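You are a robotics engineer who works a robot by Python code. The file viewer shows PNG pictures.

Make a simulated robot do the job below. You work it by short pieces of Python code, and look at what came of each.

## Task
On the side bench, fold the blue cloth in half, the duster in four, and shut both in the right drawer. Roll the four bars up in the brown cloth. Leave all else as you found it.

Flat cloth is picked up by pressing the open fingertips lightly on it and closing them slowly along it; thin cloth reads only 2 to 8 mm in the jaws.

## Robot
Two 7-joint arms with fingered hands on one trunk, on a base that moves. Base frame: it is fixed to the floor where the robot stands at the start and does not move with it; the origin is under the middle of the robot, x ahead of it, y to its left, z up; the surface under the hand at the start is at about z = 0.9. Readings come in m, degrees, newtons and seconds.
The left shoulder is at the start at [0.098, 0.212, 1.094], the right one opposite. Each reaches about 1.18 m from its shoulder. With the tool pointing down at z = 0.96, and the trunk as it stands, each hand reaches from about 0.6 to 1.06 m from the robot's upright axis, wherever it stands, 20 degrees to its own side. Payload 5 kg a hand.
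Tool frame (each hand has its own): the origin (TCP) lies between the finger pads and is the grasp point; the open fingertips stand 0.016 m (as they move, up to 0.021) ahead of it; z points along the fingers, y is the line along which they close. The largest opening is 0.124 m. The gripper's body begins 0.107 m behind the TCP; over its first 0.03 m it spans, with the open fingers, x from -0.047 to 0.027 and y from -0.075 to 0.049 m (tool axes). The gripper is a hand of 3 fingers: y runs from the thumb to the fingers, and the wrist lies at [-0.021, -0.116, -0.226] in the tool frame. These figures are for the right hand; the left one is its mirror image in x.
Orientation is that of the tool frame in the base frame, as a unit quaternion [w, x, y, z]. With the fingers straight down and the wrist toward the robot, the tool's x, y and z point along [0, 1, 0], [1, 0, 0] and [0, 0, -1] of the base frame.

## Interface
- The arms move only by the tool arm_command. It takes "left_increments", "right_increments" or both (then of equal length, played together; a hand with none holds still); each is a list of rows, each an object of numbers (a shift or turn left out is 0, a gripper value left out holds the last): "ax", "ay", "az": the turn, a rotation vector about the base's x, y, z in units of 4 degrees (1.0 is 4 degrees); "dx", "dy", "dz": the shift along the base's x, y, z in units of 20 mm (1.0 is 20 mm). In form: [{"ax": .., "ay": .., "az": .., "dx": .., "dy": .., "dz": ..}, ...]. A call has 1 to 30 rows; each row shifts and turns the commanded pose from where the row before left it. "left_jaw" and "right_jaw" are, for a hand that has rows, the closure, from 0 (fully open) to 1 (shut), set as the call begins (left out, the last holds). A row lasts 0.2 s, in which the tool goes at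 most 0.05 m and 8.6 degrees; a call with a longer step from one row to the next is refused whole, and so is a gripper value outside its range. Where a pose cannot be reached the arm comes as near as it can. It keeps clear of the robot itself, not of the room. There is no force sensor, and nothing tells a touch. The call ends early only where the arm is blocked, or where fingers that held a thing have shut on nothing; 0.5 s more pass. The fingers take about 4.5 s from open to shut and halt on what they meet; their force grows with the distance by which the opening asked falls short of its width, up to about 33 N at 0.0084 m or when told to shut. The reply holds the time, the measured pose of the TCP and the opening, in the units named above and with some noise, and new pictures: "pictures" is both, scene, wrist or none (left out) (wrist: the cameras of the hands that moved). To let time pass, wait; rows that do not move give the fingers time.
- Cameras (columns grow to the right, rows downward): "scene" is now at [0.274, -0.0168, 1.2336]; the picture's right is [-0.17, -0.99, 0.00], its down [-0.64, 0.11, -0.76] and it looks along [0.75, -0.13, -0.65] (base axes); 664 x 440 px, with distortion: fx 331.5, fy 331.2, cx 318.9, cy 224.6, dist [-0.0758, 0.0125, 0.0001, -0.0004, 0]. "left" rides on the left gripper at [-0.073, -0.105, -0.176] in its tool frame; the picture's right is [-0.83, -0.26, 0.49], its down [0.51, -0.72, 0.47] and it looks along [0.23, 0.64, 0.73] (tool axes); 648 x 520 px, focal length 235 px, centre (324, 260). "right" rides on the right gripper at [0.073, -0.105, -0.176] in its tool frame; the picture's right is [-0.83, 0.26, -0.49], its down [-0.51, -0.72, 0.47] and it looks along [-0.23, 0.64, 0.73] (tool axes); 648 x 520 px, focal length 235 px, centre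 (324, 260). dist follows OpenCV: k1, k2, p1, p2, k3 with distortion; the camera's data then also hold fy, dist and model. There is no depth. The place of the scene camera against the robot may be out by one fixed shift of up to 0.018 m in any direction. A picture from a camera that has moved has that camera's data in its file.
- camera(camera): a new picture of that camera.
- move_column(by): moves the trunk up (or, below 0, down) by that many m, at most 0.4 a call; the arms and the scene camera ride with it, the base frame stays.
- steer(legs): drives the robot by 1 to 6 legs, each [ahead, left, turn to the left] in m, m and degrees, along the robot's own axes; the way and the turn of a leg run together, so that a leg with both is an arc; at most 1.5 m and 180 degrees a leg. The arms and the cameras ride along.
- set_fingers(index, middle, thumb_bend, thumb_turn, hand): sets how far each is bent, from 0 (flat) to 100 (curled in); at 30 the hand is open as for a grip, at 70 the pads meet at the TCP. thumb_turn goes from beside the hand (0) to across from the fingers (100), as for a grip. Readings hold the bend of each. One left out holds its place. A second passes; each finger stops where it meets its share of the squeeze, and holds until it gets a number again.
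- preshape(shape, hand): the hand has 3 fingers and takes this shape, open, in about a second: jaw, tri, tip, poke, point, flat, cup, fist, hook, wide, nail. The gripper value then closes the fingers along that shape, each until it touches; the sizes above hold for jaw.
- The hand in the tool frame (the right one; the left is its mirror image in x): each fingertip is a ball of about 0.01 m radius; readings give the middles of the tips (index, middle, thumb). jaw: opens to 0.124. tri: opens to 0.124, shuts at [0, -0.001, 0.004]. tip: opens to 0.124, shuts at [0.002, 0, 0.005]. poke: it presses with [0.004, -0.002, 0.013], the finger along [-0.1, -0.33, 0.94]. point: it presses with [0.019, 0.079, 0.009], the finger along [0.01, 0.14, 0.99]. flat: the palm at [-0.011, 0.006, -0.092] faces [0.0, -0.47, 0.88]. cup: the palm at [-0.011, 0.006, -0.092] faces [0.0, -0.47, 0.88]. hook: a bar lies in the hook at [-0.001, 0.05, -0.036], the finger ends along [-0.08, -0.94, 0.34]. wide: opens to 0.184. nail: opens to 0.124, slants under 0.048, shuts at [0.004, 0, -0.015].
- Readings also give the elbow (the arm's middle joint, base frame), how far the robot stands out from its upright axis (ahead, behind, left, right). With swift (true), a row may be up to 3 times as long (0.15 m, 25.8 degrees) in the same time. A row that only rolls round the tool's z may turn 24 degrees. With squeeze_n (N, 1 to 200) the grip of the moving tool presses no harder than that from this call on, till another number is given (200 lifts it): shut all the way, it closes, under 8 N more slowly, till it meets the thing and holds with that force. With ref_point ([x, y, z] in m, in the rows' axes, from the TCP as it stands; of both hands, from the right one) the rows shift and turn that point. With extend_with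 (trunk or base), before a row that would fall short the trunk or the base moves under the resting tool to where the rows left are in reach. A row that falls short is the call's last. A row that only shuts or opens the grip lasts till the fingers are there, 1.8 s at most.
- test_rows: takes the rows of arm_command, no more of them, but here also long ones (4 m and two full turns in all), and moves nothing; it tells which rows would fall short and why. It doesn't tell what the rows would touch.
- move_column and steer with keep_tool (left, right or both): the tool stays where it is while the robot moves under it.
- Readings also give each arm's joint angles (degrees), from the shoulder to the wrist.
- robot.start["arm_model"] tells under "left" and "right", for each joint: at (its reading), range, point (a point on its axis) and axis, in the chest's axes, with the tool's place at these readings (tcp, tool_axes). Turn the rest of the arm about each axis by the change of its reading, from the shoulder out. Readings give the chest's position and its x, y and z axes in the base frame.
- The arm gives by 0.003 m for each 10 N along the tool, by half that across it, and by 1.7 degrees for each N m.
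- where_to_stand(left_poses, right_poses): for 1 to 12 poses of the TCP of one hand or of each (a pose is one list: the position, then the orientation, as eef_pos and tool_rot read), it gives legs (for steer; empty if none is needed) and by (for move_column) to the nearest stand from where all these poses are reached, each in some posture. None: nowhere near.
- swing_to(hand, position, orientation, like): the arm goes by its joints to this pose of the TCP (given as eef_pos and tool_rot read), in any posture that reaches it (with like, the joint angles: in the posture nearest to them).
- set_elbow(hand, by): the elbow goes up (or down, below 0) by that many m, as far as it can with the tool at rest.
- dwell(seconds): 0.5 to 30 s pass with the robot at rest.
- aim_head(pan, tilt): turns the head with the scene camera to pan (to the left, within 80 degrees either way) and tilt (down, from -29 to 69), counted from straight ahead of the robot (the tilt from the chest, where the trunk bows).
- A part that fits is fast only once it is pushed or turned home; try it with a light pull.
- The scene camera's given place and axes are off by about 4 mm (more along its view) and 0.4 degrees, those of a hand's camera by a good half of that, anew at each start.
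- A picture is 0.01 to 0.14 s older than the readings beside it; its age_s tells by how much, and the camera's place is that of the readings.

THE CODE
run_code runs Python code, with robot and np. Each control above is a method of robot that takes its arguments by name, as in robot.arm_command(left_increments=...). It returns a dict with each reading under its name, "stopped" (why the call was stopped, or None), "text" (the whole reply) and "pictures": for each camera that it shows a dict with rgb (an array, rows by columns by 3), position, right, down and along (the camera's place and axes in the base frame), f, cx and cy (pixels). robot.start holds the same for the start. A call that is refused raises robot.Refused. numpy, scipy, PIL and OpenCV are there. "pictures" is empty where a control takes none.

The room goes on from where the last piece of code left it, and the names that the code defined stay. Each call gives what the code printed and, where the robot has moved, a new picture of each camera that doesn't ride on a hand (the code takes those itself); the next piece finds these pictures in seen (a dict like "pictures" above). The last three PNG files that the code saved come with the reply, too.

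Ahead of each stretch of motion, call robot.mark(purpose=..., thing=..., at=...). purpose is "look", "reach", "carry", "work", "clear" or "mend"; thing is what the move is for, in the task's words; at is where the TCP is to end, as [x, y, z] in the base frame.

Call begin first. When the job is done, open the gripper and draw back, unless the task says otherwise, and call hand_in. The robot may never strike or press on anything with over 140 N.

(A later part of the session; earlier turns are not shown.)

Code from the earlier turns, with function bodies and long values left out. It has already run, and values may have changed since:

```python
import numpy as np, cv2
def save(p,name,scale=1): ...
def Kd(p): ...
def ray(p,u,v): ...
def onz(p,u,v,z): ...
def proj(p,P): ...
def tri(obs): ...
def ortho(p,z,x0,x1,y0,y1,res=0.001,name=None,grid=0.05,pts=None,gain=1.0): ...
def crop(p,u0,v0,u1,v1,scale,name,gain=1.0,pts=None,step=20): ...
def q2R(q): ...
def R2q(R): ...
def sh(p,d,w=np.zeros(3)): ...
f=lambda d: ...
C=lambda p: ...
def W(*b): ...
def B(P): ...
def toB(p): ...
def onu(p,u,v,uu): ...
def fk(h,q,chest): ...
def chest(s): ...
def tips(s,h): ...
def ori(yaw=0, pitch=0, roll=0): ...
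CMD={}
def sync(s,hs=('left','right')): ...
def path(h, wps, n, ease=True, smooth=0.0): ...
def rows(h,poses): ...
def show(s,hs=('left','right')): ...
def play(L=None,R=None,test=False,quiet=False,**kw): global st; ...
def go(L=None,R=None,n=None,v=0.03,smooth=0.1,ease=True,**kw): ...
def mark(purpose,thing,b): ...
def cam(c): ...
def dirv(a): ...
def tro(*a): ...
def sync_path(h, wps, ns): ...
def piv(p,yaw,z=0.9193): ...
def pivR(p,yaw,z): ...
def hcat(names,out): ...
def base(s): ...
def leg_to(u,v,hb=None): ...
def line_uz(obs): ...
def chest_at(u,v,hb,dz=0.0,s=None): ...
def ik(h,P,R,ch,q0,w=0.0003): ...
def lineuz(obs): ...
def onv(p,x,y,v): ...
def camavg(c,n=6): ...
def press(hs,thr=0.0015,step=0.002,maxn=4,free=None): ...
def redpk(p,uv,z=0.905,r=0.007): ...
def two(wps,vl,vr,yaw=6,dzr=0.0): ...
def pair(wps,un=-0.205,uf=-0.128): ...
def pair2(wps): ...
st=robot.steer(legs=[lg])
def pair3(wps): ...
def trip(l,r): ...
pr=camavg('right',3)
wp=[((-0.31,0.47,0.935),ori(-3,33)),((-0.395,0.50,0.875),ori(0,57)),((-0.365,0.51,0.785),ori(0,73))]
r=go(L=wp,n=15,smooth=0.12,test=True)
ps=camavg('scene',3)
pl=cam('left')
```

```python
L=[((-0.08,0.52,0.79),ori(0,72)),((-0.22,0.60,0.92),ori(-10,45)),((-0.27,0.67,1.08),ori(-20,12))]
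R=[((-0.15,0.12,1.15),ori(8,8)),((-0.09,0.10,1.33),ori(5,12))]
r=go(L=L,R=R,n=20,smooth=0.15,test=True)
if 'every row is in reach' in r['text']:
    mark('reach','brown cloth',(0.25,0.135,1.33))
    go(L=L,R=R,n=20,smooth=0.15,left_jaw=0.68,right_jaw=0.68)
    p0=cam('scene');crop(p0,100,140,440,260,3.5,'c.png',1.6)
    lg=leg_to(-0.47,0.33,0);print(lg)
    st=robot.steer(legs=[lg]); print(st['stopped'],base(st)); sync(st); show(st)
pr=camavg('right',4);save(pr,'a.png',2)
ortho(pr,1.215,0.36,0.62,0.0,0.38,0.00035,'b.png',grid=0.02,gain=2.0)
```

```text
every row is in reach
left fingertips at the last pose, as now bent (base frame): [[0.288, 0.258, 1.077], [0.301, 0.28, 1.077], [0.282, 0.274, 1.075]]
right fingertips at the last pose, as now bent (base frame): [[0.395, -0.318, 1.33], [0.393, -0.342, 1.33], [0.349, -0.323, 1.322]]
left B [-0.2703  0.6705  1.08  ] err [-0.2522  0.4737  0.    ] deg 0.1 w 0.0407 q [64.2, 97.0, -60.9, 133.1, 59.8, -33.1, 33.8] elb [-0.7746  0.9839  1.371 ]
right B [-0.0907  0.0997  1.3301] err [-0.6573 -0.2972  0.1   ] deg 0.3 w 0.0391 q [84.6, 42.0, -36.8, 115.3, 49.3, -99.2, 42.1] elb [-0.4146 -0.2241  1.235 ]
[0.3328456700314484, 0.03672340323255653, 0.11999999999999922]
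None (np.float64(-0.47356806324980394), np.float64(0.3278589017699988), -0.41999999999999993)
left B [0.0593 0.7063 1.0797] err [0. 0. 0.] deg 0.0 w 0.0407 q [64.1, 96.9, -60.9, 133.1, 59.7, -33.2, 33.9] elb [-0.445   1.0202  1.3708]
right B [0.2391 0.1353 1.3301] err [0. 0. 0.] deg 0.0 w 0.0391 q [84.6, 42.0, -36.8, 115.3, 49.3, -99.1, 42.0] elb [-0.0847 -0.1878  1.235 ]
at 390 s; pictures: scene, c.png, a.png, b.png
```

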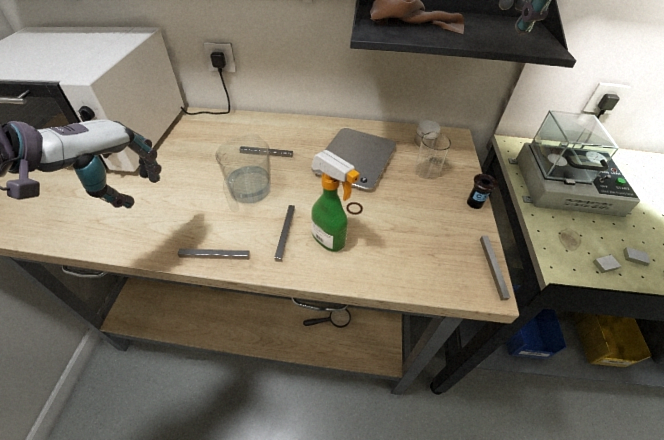

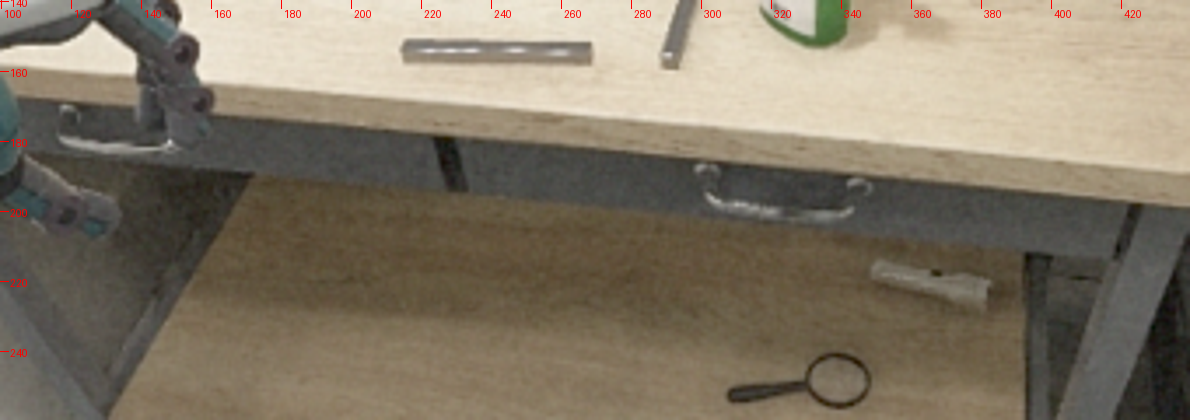

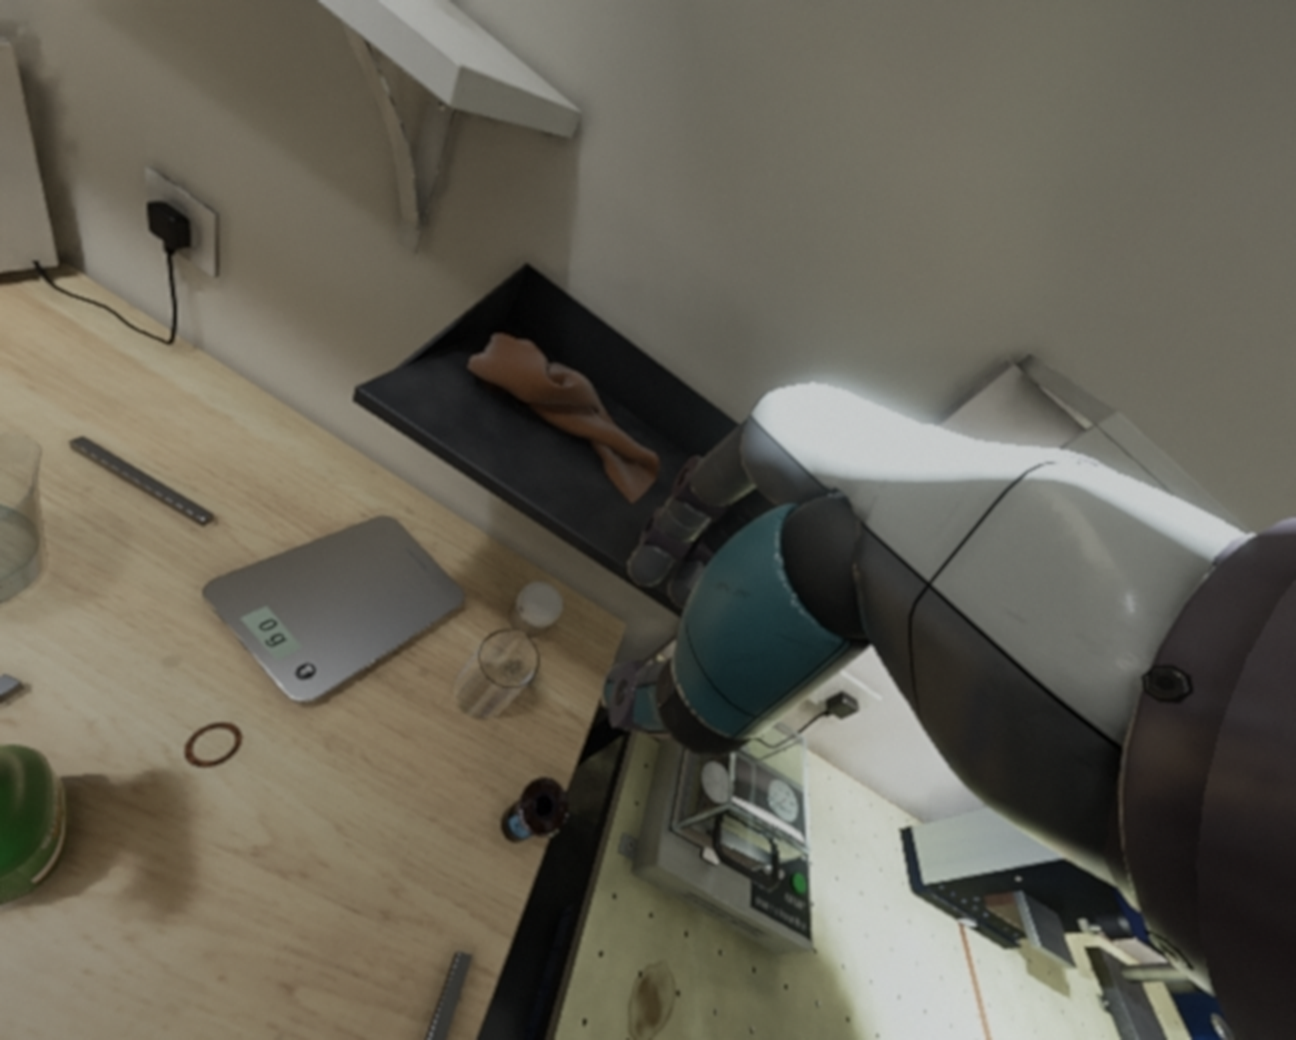

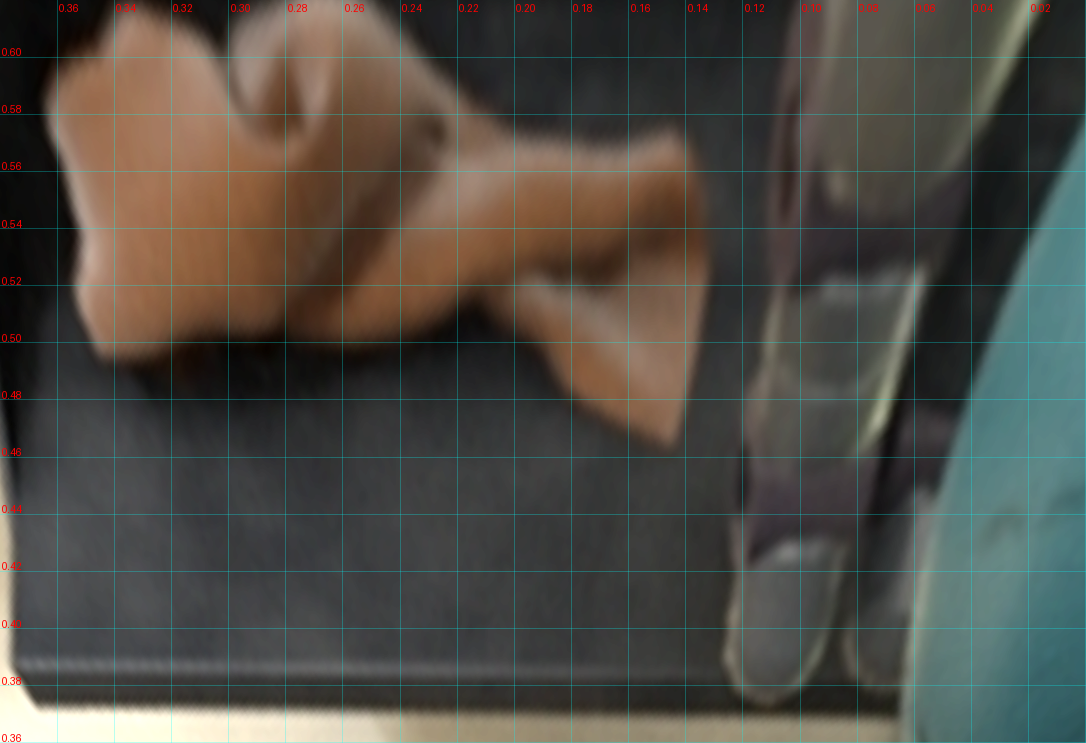

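```python
pr0=pr
wp=[((0.40,0.148,1.31),ori(5,5)),((0.485,0.155,1.275),ori(8,0))]
r=go(R=wp+[((0.497,0.156,1.226),None)],n=14,smooth=0.15,test=True)
if 'every row is in reach' in r['text']:
    mark('reach','brown cloth',(0.497,0.156,1.229))
    go(R=wp,n=11,smooth=0.2,right_jaw=0.76)
pr=camavg('right',4);crop(pr,120,160,400,420,4,'a.png',1.6)
ortho(pr,1.215,0.40,0.60,0.08,0.36,0.00025,'b.png',grid=0.02,gain=1.8)
```

```text
every row is in reach
right fingertips at the last pose, as now bent (base frame): [[0.99, -0.36, 1.221], [0.99, -0.384, 1.221], [0.93, -0.366, 1.223]]
right B [0.4853 0.1554 1.2751] err [0.3    0.4335 0.1   ] deg 0.3 w 0.0281 q [96.5, 21.2, -44.9, 60.9, 47.1, -85.3, 16.5] elb [ 0.0126 -0.0334  1.2939]
at 393 s; pictures: scene, a.png, b.png
```

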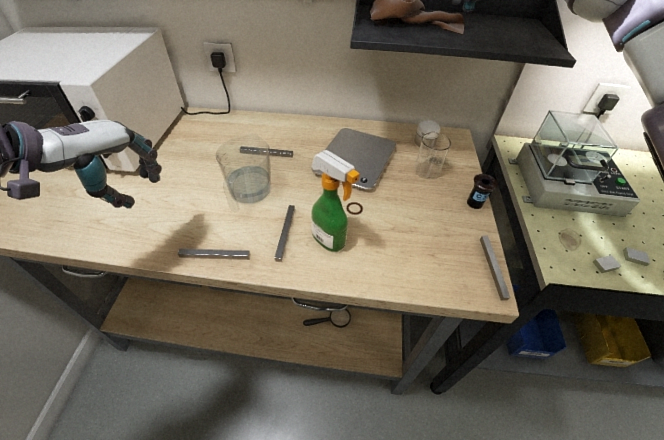

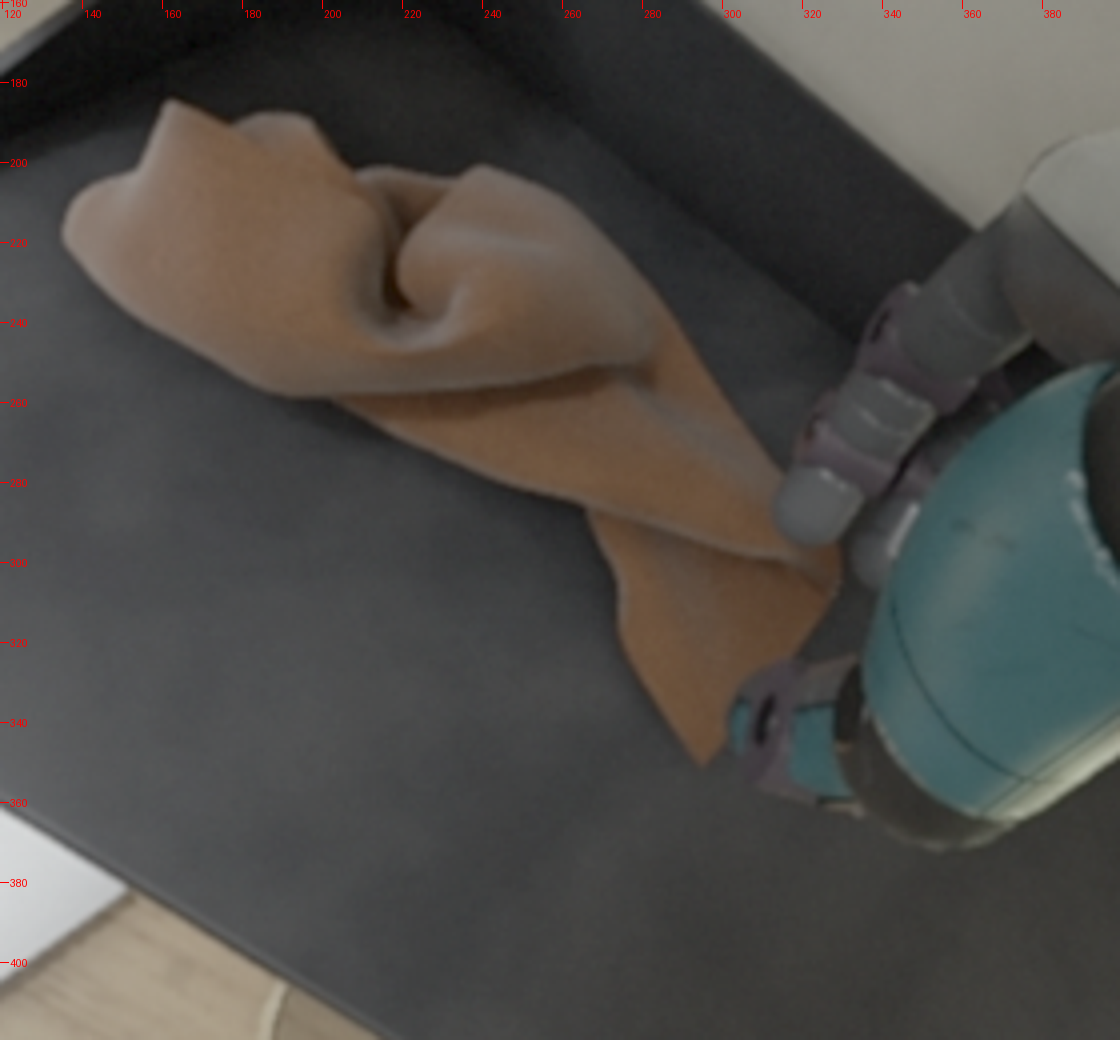

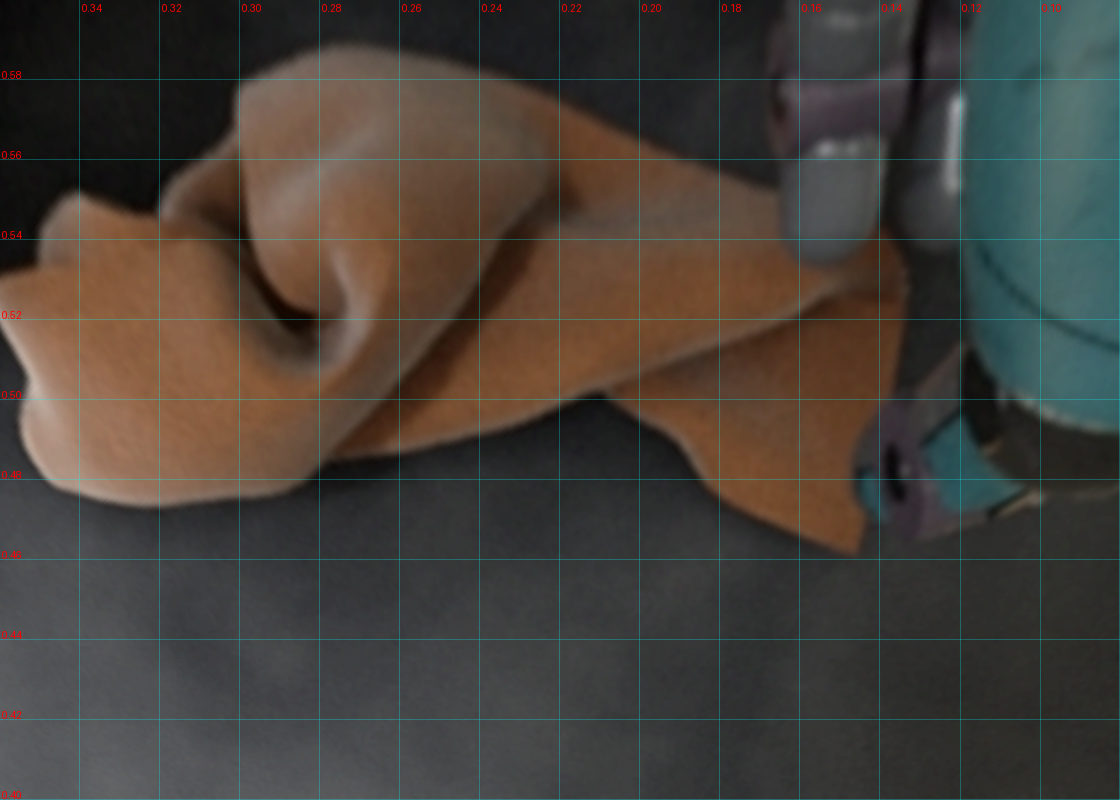

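```python
print(tri([(pr0,316.5,251),(pr,295,351)]))
go(R=[((0.489,0.158,1.245),None),((0.489,0.158,1.231),None)],n=5)
press(['right'],free={'right':0.0},thr=0.002,maxn=6)
print(B(tips(st,'right')))
p1=cam('right');crop(p1,200,220,400,420,5,'a.png',1.6)
play(R=[CMD['right']]*7,right_jaw=1.0)
mark('carry','brown cloth',(0.47,0.158,1.275))
go(R=[((0.485,0.158,1.25),None),((0.47,0.158,1.275),ori(8,5))],n=4,ease=False)
pr=cam('right');crop(pr,120,160,400,420,4,'b.png',1.6)
```

```text
(array([0.4603, 0.1457, 1.2193]), [0.0018, 0.0018])
right B [0.4886 0.1591 1.2341] err [-0.3704  1.1393  3.1   ] deg 0.4 w 0.0283 q [93.8, 21.9, -46.3, 62.2, 46.9, -82.1, 17.7] elb [ 0.0087 -0.0393  1.2709]
[[0.5123 0.1713 1.2291]
 [0.5154 0.1467 1.2297]
 [0.463  0.1552 1.2297]]
right B [0.4887 0.1591 1.233 ] err [-0.2551  1.0573  2.    ] deg 0.2 w 0.0 q [93.9, 21.9, -46.3, 62.1, 47.0, -82.3, 17.6] elb [ 0.0093 -0.0379  1.2711]
right B [0.4699 0.158  1.2742] err [-0.1424 -0.0007 -0.8   ] deg 0.2 w 0.0 q [93.3, 24.8, -44.7, 70.6, 45.7, -83.2, 20.9] elb [ 0.0003 -0.0619  1.269 ]
at 399 s; pictures: scene, a.png, b.png
```

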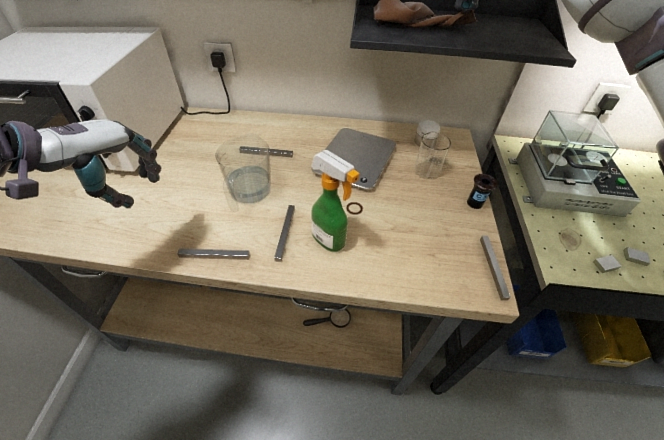

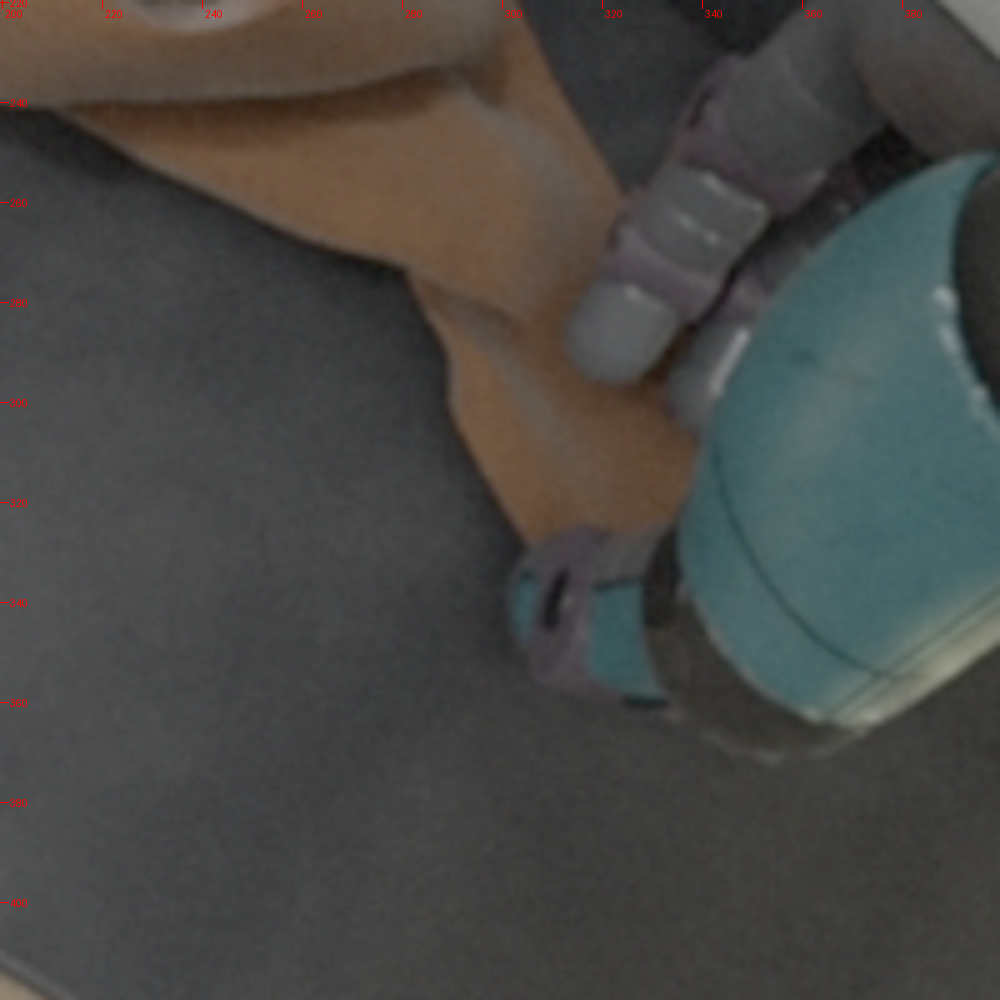

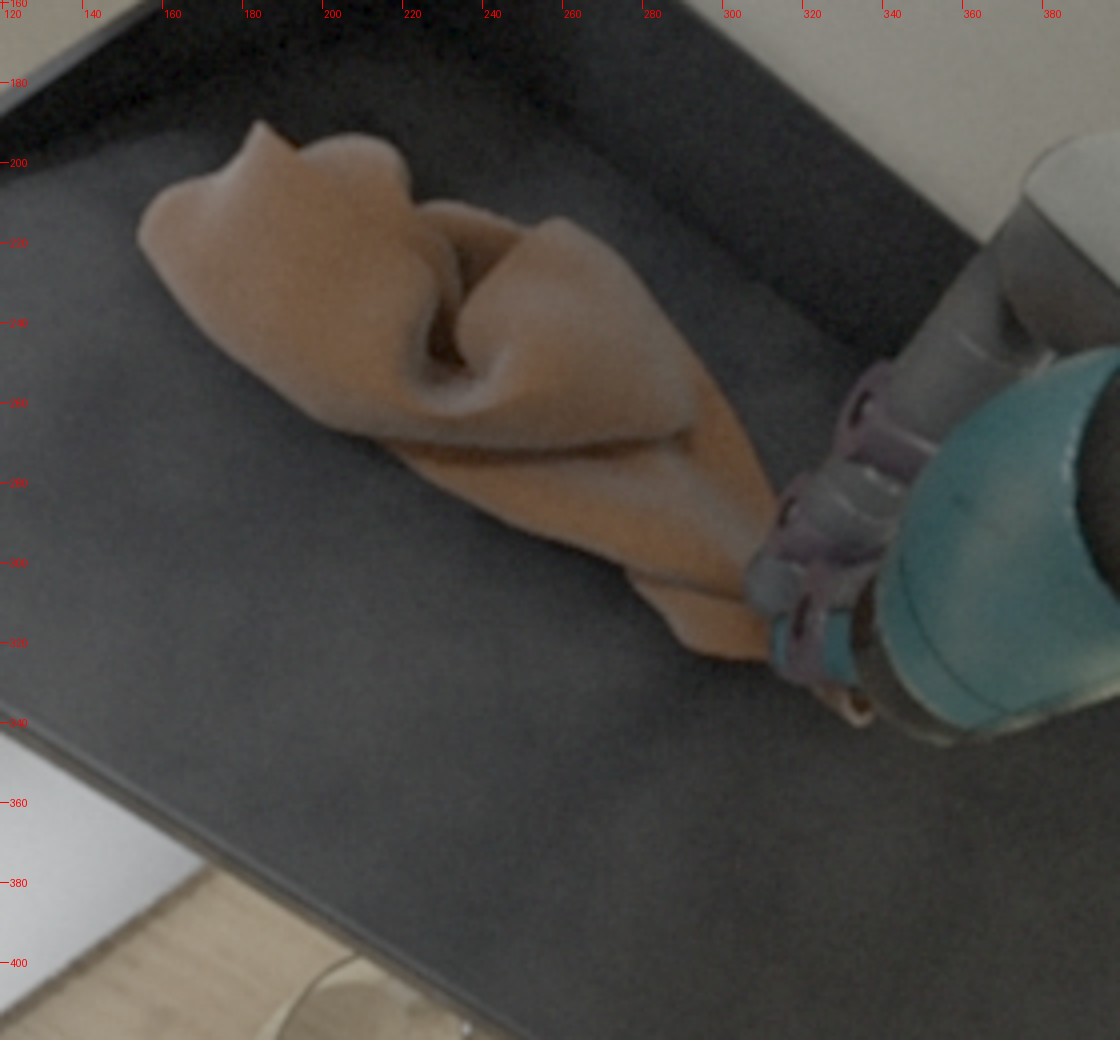

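```python
show(st)
pr=cam('right'); ps=cam('scene'); pl=cam('left')
save(pr,'a.png',1.5); save(ps,'b.png',1.5); save(pl,'c.png',1.5)
import inspect
```

```text
left B [0.0596 0.7063 1.0797] err [ 0.3125 -0.0487  0.    ] deg 0.0 w 0.0407 q [64.2, 97.0, -60.8, 133.2, 59.8, -33.2, 33.9] elb [-0.4448  1.0192  1.37  ]
right B [0.4699 0.158  1.2742] err [-0.1424 -0.0007 -0.8   ] deg 0.2 w 0.0 q [93.3, 24.8, -44.7, 70.6, 45.7, -83.2, 20.9] elb [ 0.0003 -0.0619  1.269 ]
at 399 s; pictures: a.png, b.png, c.png
```

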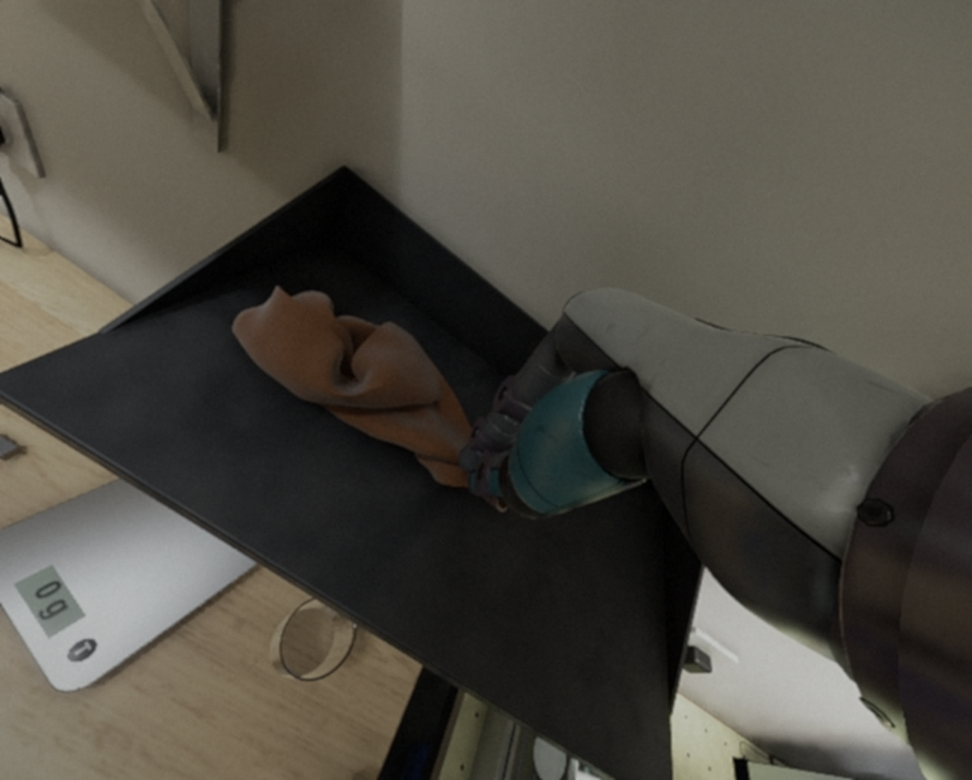

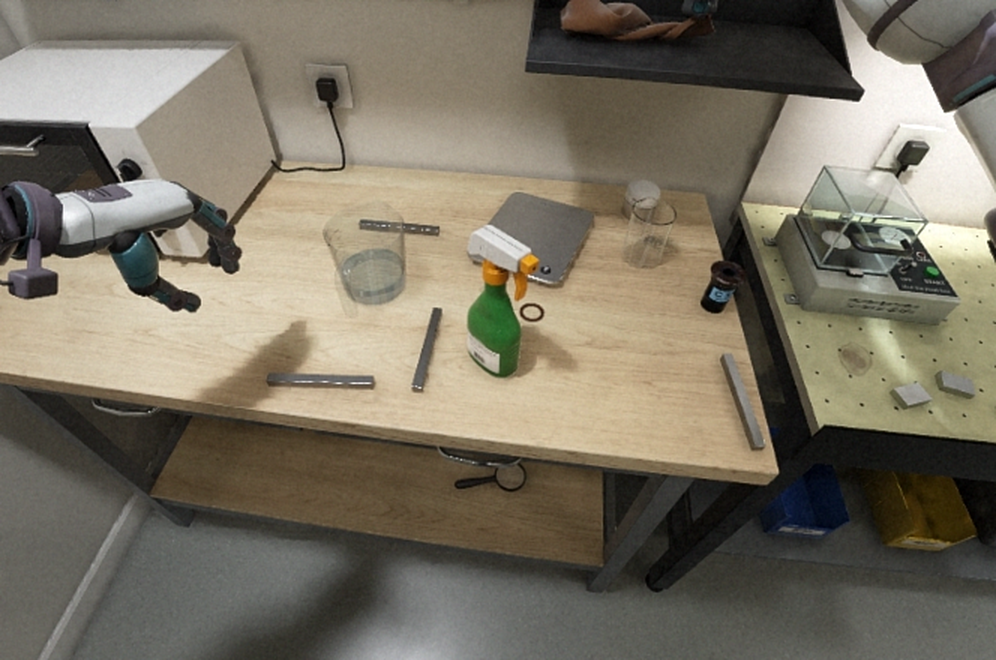

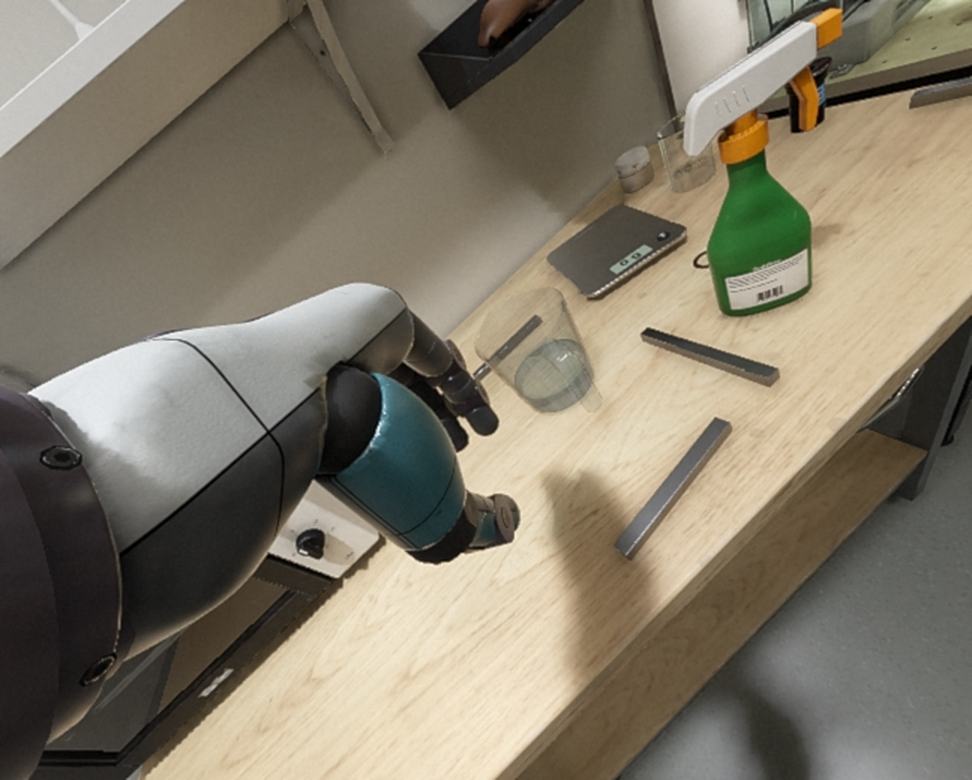

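```python
wp=[((0.43,0.18,1.35),ori(10,10)),((0.30,0.21,1.47),ori(15,25)),((0.08,0.24,1.52),ori(25,40))]
r=go(R=wp,test=True)
print(r if not isinstance(r,dict) else r.get('text'))
```

```text
every row is in reach
right fingertips at the last pose, as now bent (base frame): [[0.566, -0.204, 1.518], [0.572, -0.231, 1.518], [0.562, -0.217, 1.514]]
every row is in reach
right fingertips at the last pose, as now bent (base frame): [[0.566, -0.204, 1.518], [0.572, -0.231, 1.518], [0.562, -0.217, 1.514]]
at 399 s; pictures: scene
```

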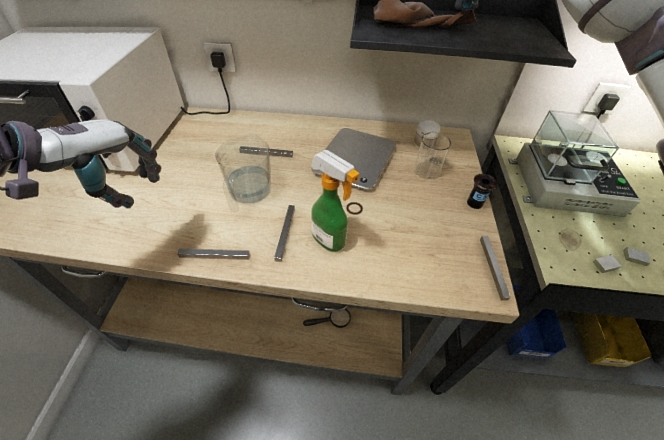

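```python
mark('carry','brown cloth',(0.08,0.24,1.52))
go(R=wp,n=22)
pr=cam('right'); ps=cam('scene'); pl=cam('left')
save(pr,'a.png',1.5); save(ps,'b.png',1.5); save(pl,'c.png',1.5)
```

```text
right B [0.0798 0.2401 1.5192] err [-0.1513  0.1377 -0.8   ] deg 0.2 w 0.0 q [93.1, 38.2, -25.2, 134.8, 54.7, -94.3, 44.8] elb [-0.0577 -0.1681  1.289 ]
at 403 s; pictures: scene, a.png, b.png, c.png
```

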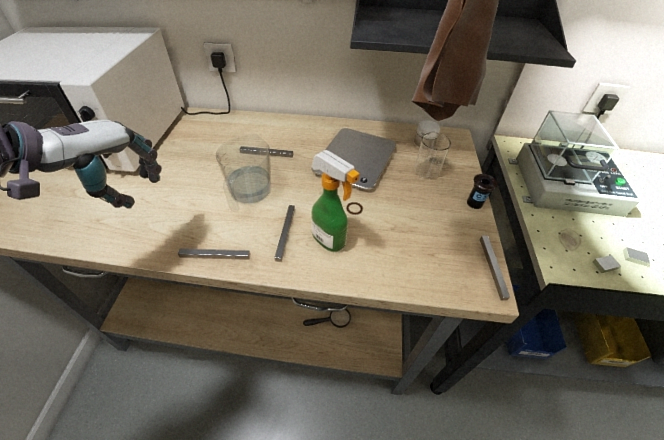

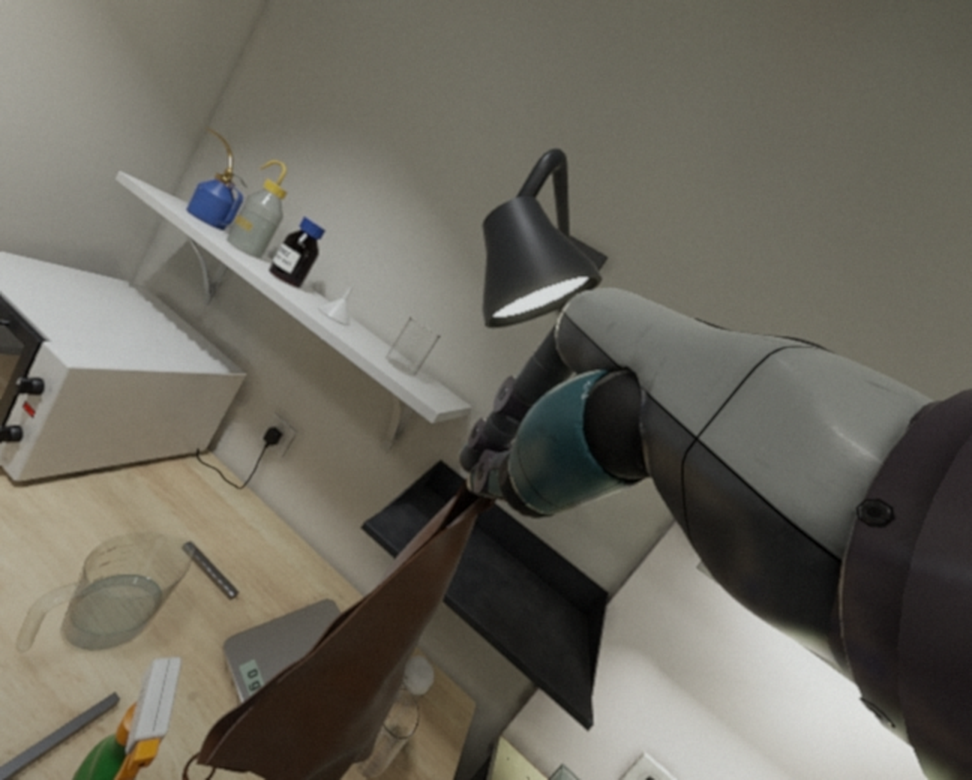

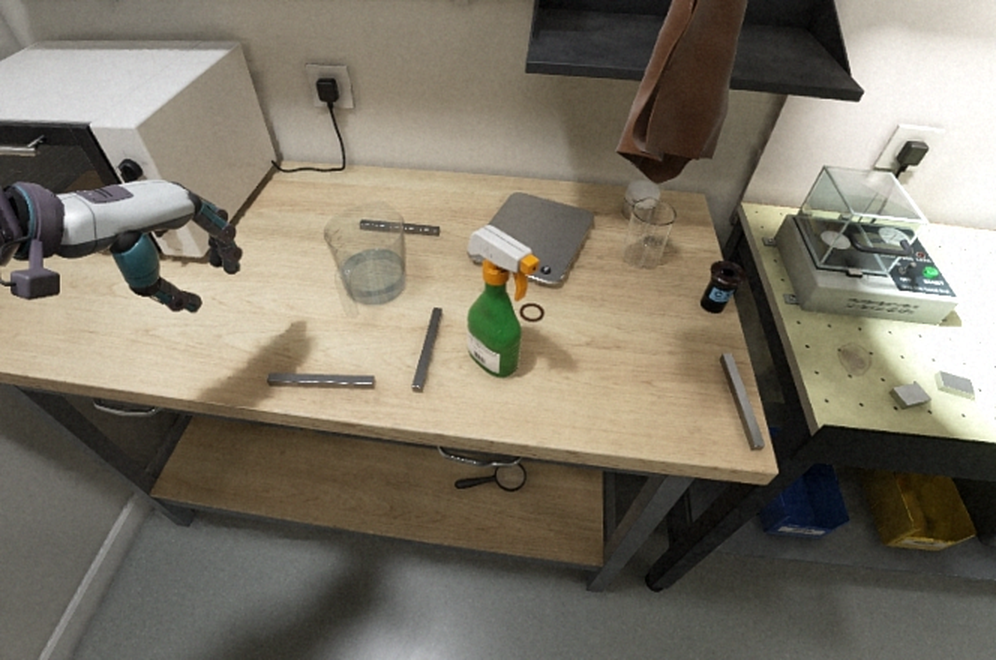

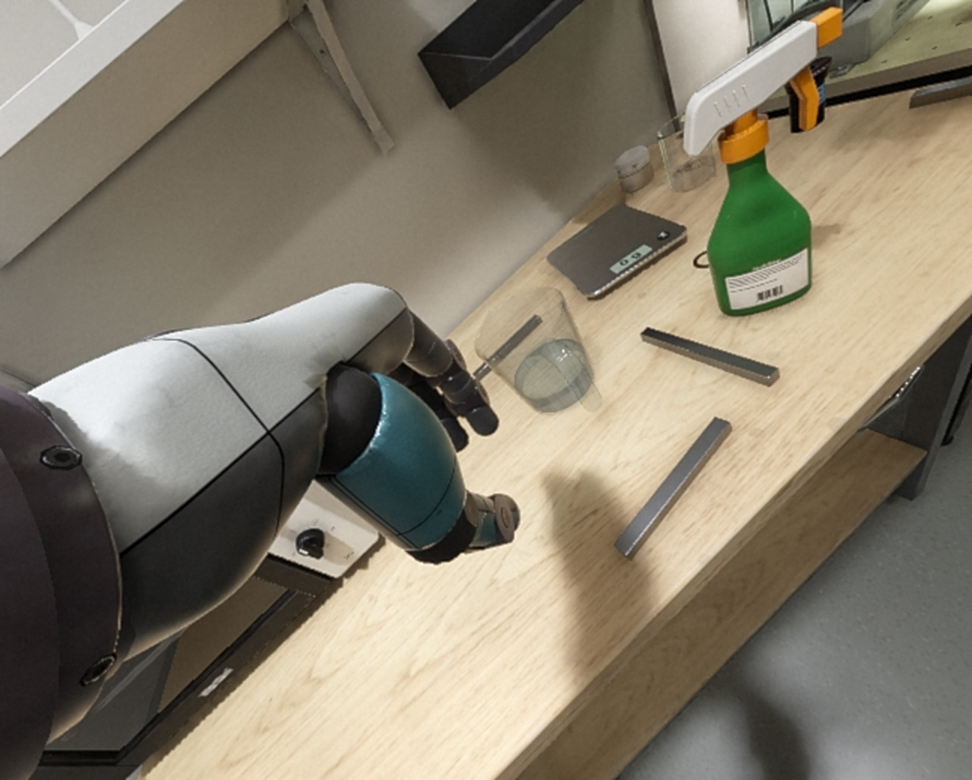

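```python
ps=camavg('scene',4); pr=camavg('right',4)
crop(ps,390,0,530,140,6,'a.png',1.6,step=10)
crop(pr,100,300,360,520,4,'b.png',1.8,step=20)
def onu(p,px,py,u):
    o=np.array(p['position']); 
    a=onz(p,px,py,o[2]-1) if True else None
    d=ray(p,px,py)
    d=np.array(d[1]) if isinstance(d,tuple) else np.array(d)
    t=(u-o[0])/d[0]
    return o+t*d
print(ps['position'],ray(ps,445,120))
for q in [(445,120),(412,101),(475,104),(460,0)]:
    print(q,onu(ps,*q,0.08))
```

```text
[-0.3034  0.3401  1.4681] (array([-0.3034,  0.3401,  1.4681]), array([ 0.8321, -0.2362, -0.5019]))
(445, 120) [0.08   0.2312 1.2369]
(412, 101) [0.08   0.2774 1.2587]
(475, 104) [0.08   0.2021 1.2625]
(460, 0) [0.08   0.2527 1.3714]
at 407 s; pictures: a.png, b.png
```

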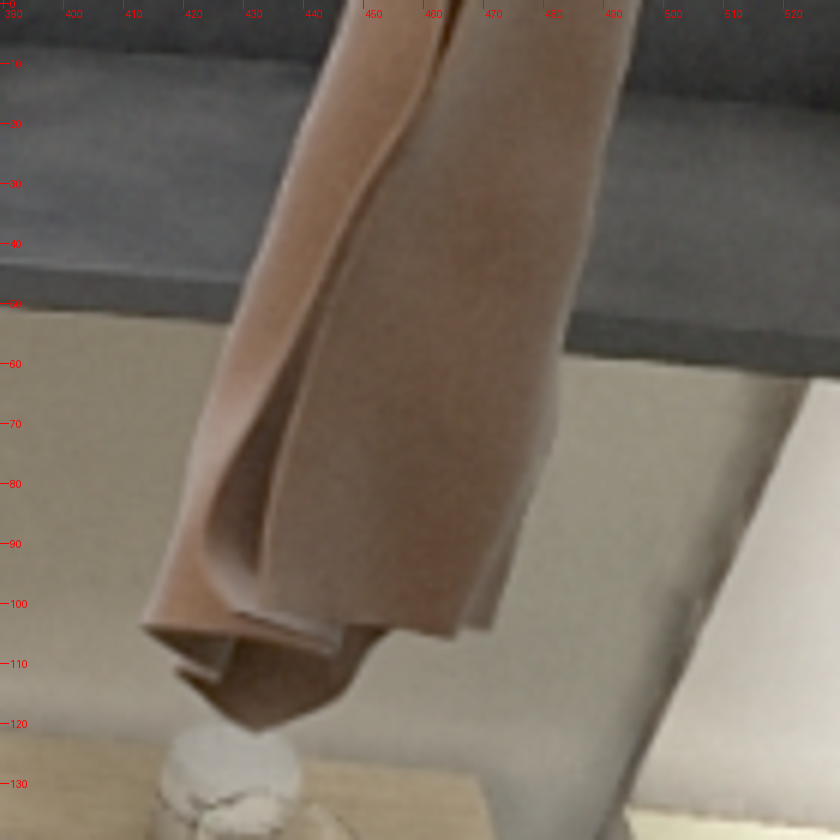

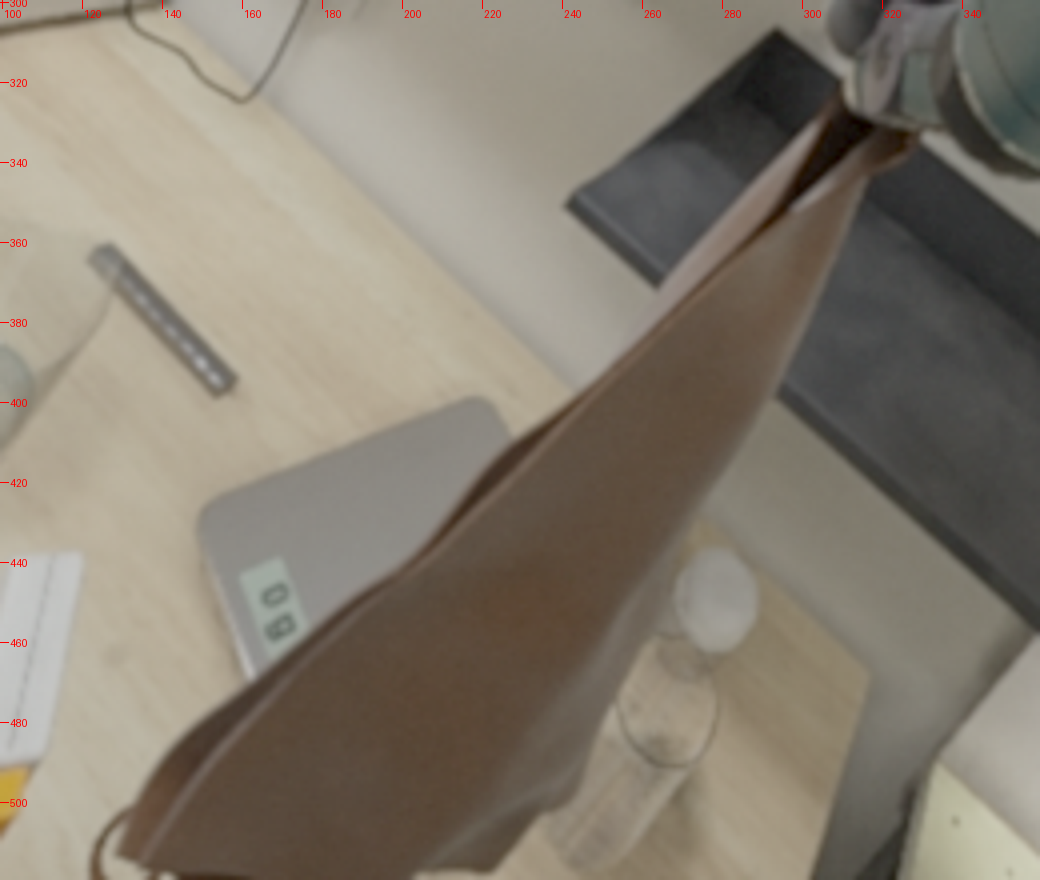

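```python
print(base(st))
lg=leg_to(-0.60,0.58,0); print(lg)
mark('carry','brown cloth',(-0.046,0.49,1.52))
st=robot.steer(legs=[lg]); sync(st); show(st); print(base(st), st['stopped'])
ps=camavg('scene',3); pl=cam('left'); pr=cam('right')
save(ps,'a.png',1.5); save(pl,'b.png',1.5); save(pr,'c.png',1.5)
```

```text
(np.float64(-0.47356806324980394), np.float64(0.3278589017699988), -0.41999999999999993)
[-0.12827681411770953, 0.2512075377190089, 0.41999999999999993]
left B [-0.0741  0.9648  1.0795] err [0. 0. 0.] deg 0.0 w 0.0407 q [64.1, 96.9, -60.9, 133.1, 59.6, -33.1, 33.9] elb [-0.5808  1.272   1.3708]
right B [-0.0493  0.499   1.5196] err [0. 0. 0.] deg 0.0 w 0.0 q [93.1, 38.2, -25.2, 134.8, 54.8, -94.4, 44.8] elb [-0.1825  0.089   1.2889]
(np.float64(-0.6013553845217745), np.float64(0.5838621254257453), 0.4800000000000004) None
at 410 s; pictures: scene, a.png, b.png, c.png
```

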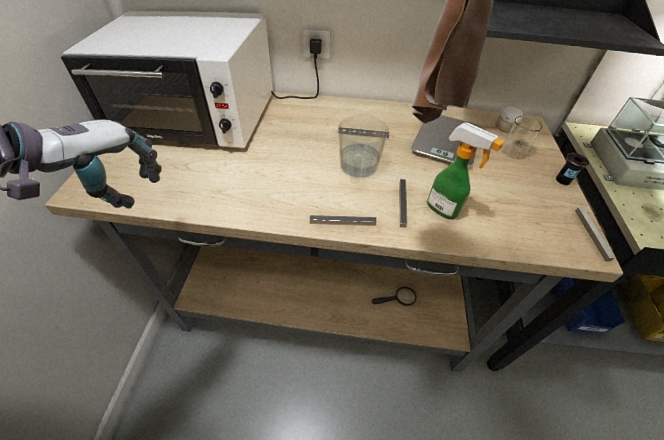

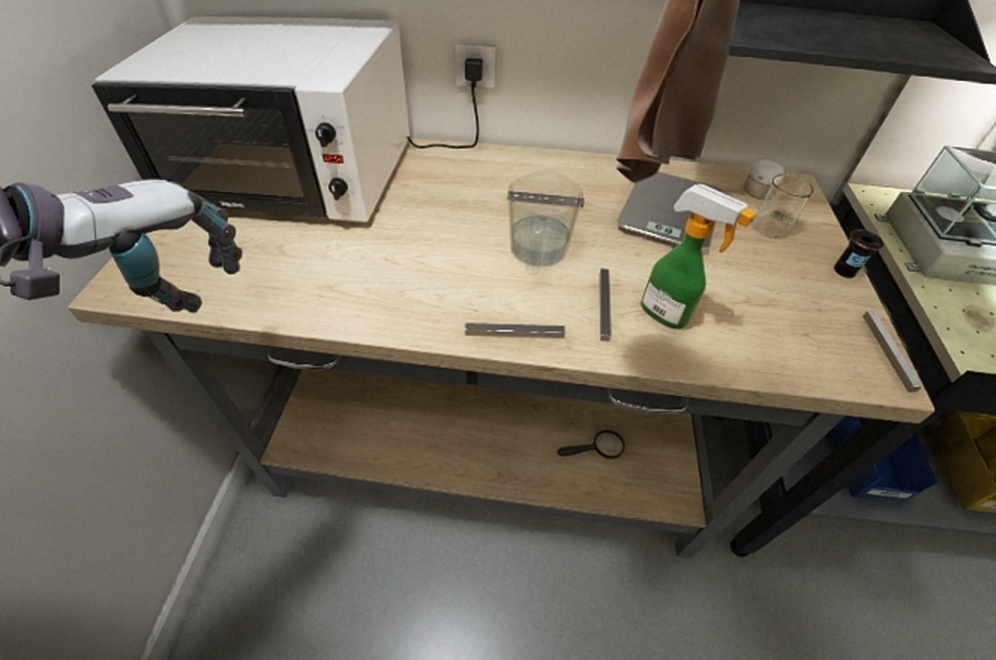

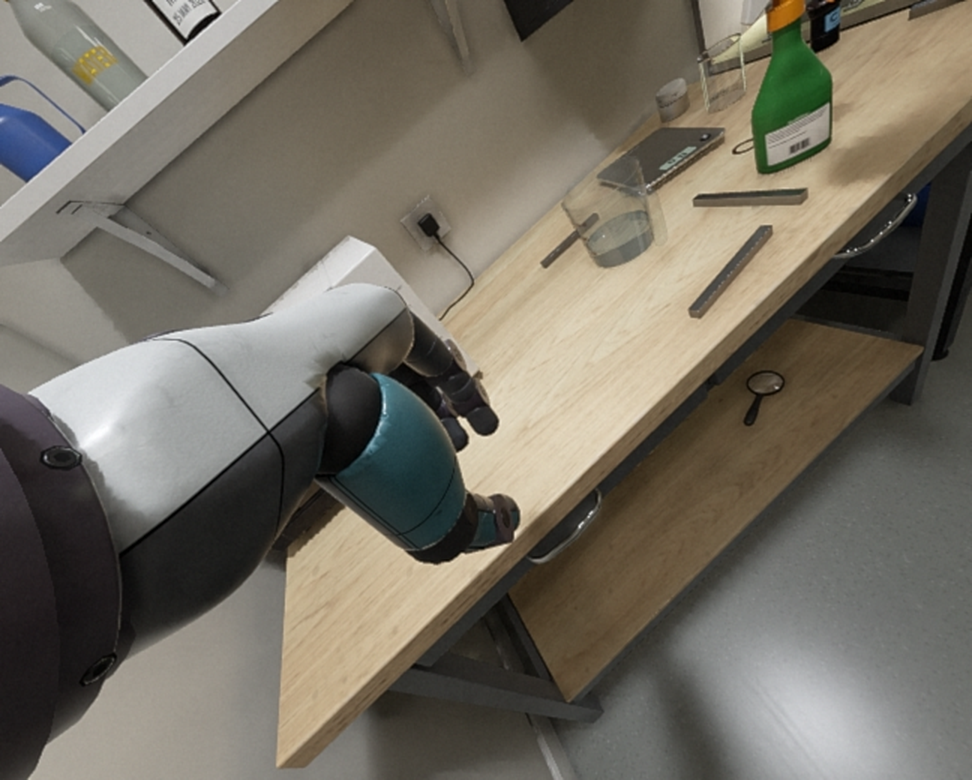

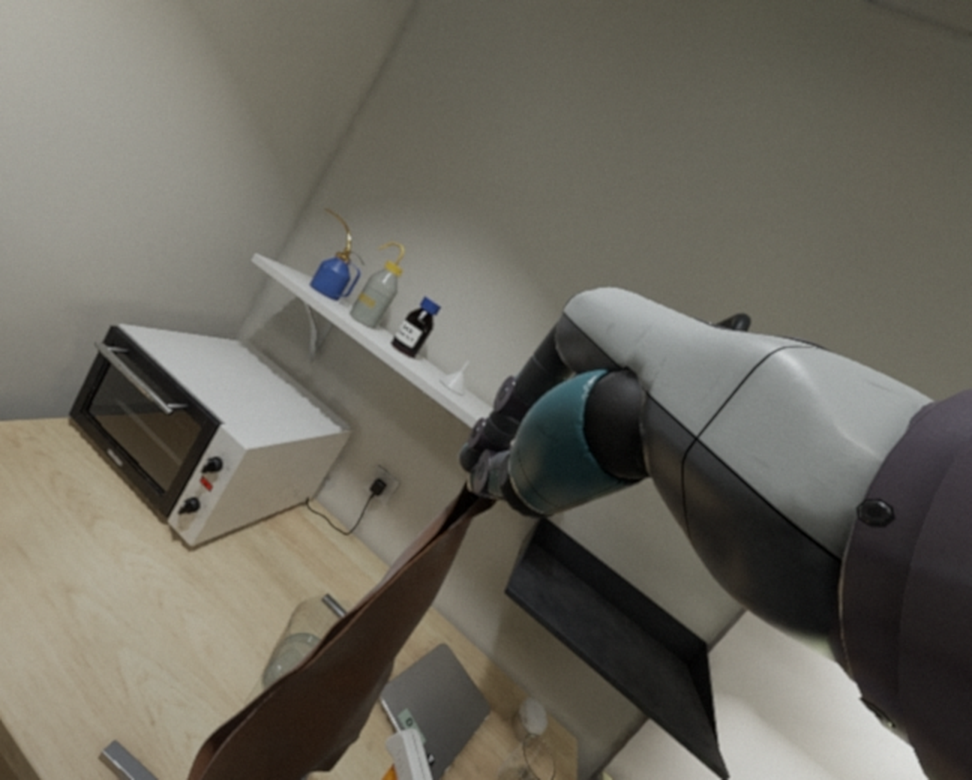

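```python
mark('carry','brown cloth',(0.06,0.76,1.30))
go(R=[((0.0,0.64,1.45),ori(25,35)),((0.06,0.76,1.30),ori(25,30))],n=16)
st=robot.aim_head(pan=20,tilt=42)
ps=camavg('scene',3); pl=camavg('left',3); pr=camavg('right',3)
save(ps,'a.png',1.5); save(pl,'b.png',1.5); save(pr,'c.png',1.5)
```

```text
right B [0.0607 0.7576 1.2995] err [ 0.6692 -2.4383 -0.5   ] deg 0.2 w 0.0 q [85.7, 15.5, -56.9, 118.5, 24.1, -87.7, 53.1] elb [-0.1191  0.2729  1.201 ]
at 415 s; pictures: scene, a.png, b.png, c.png
```

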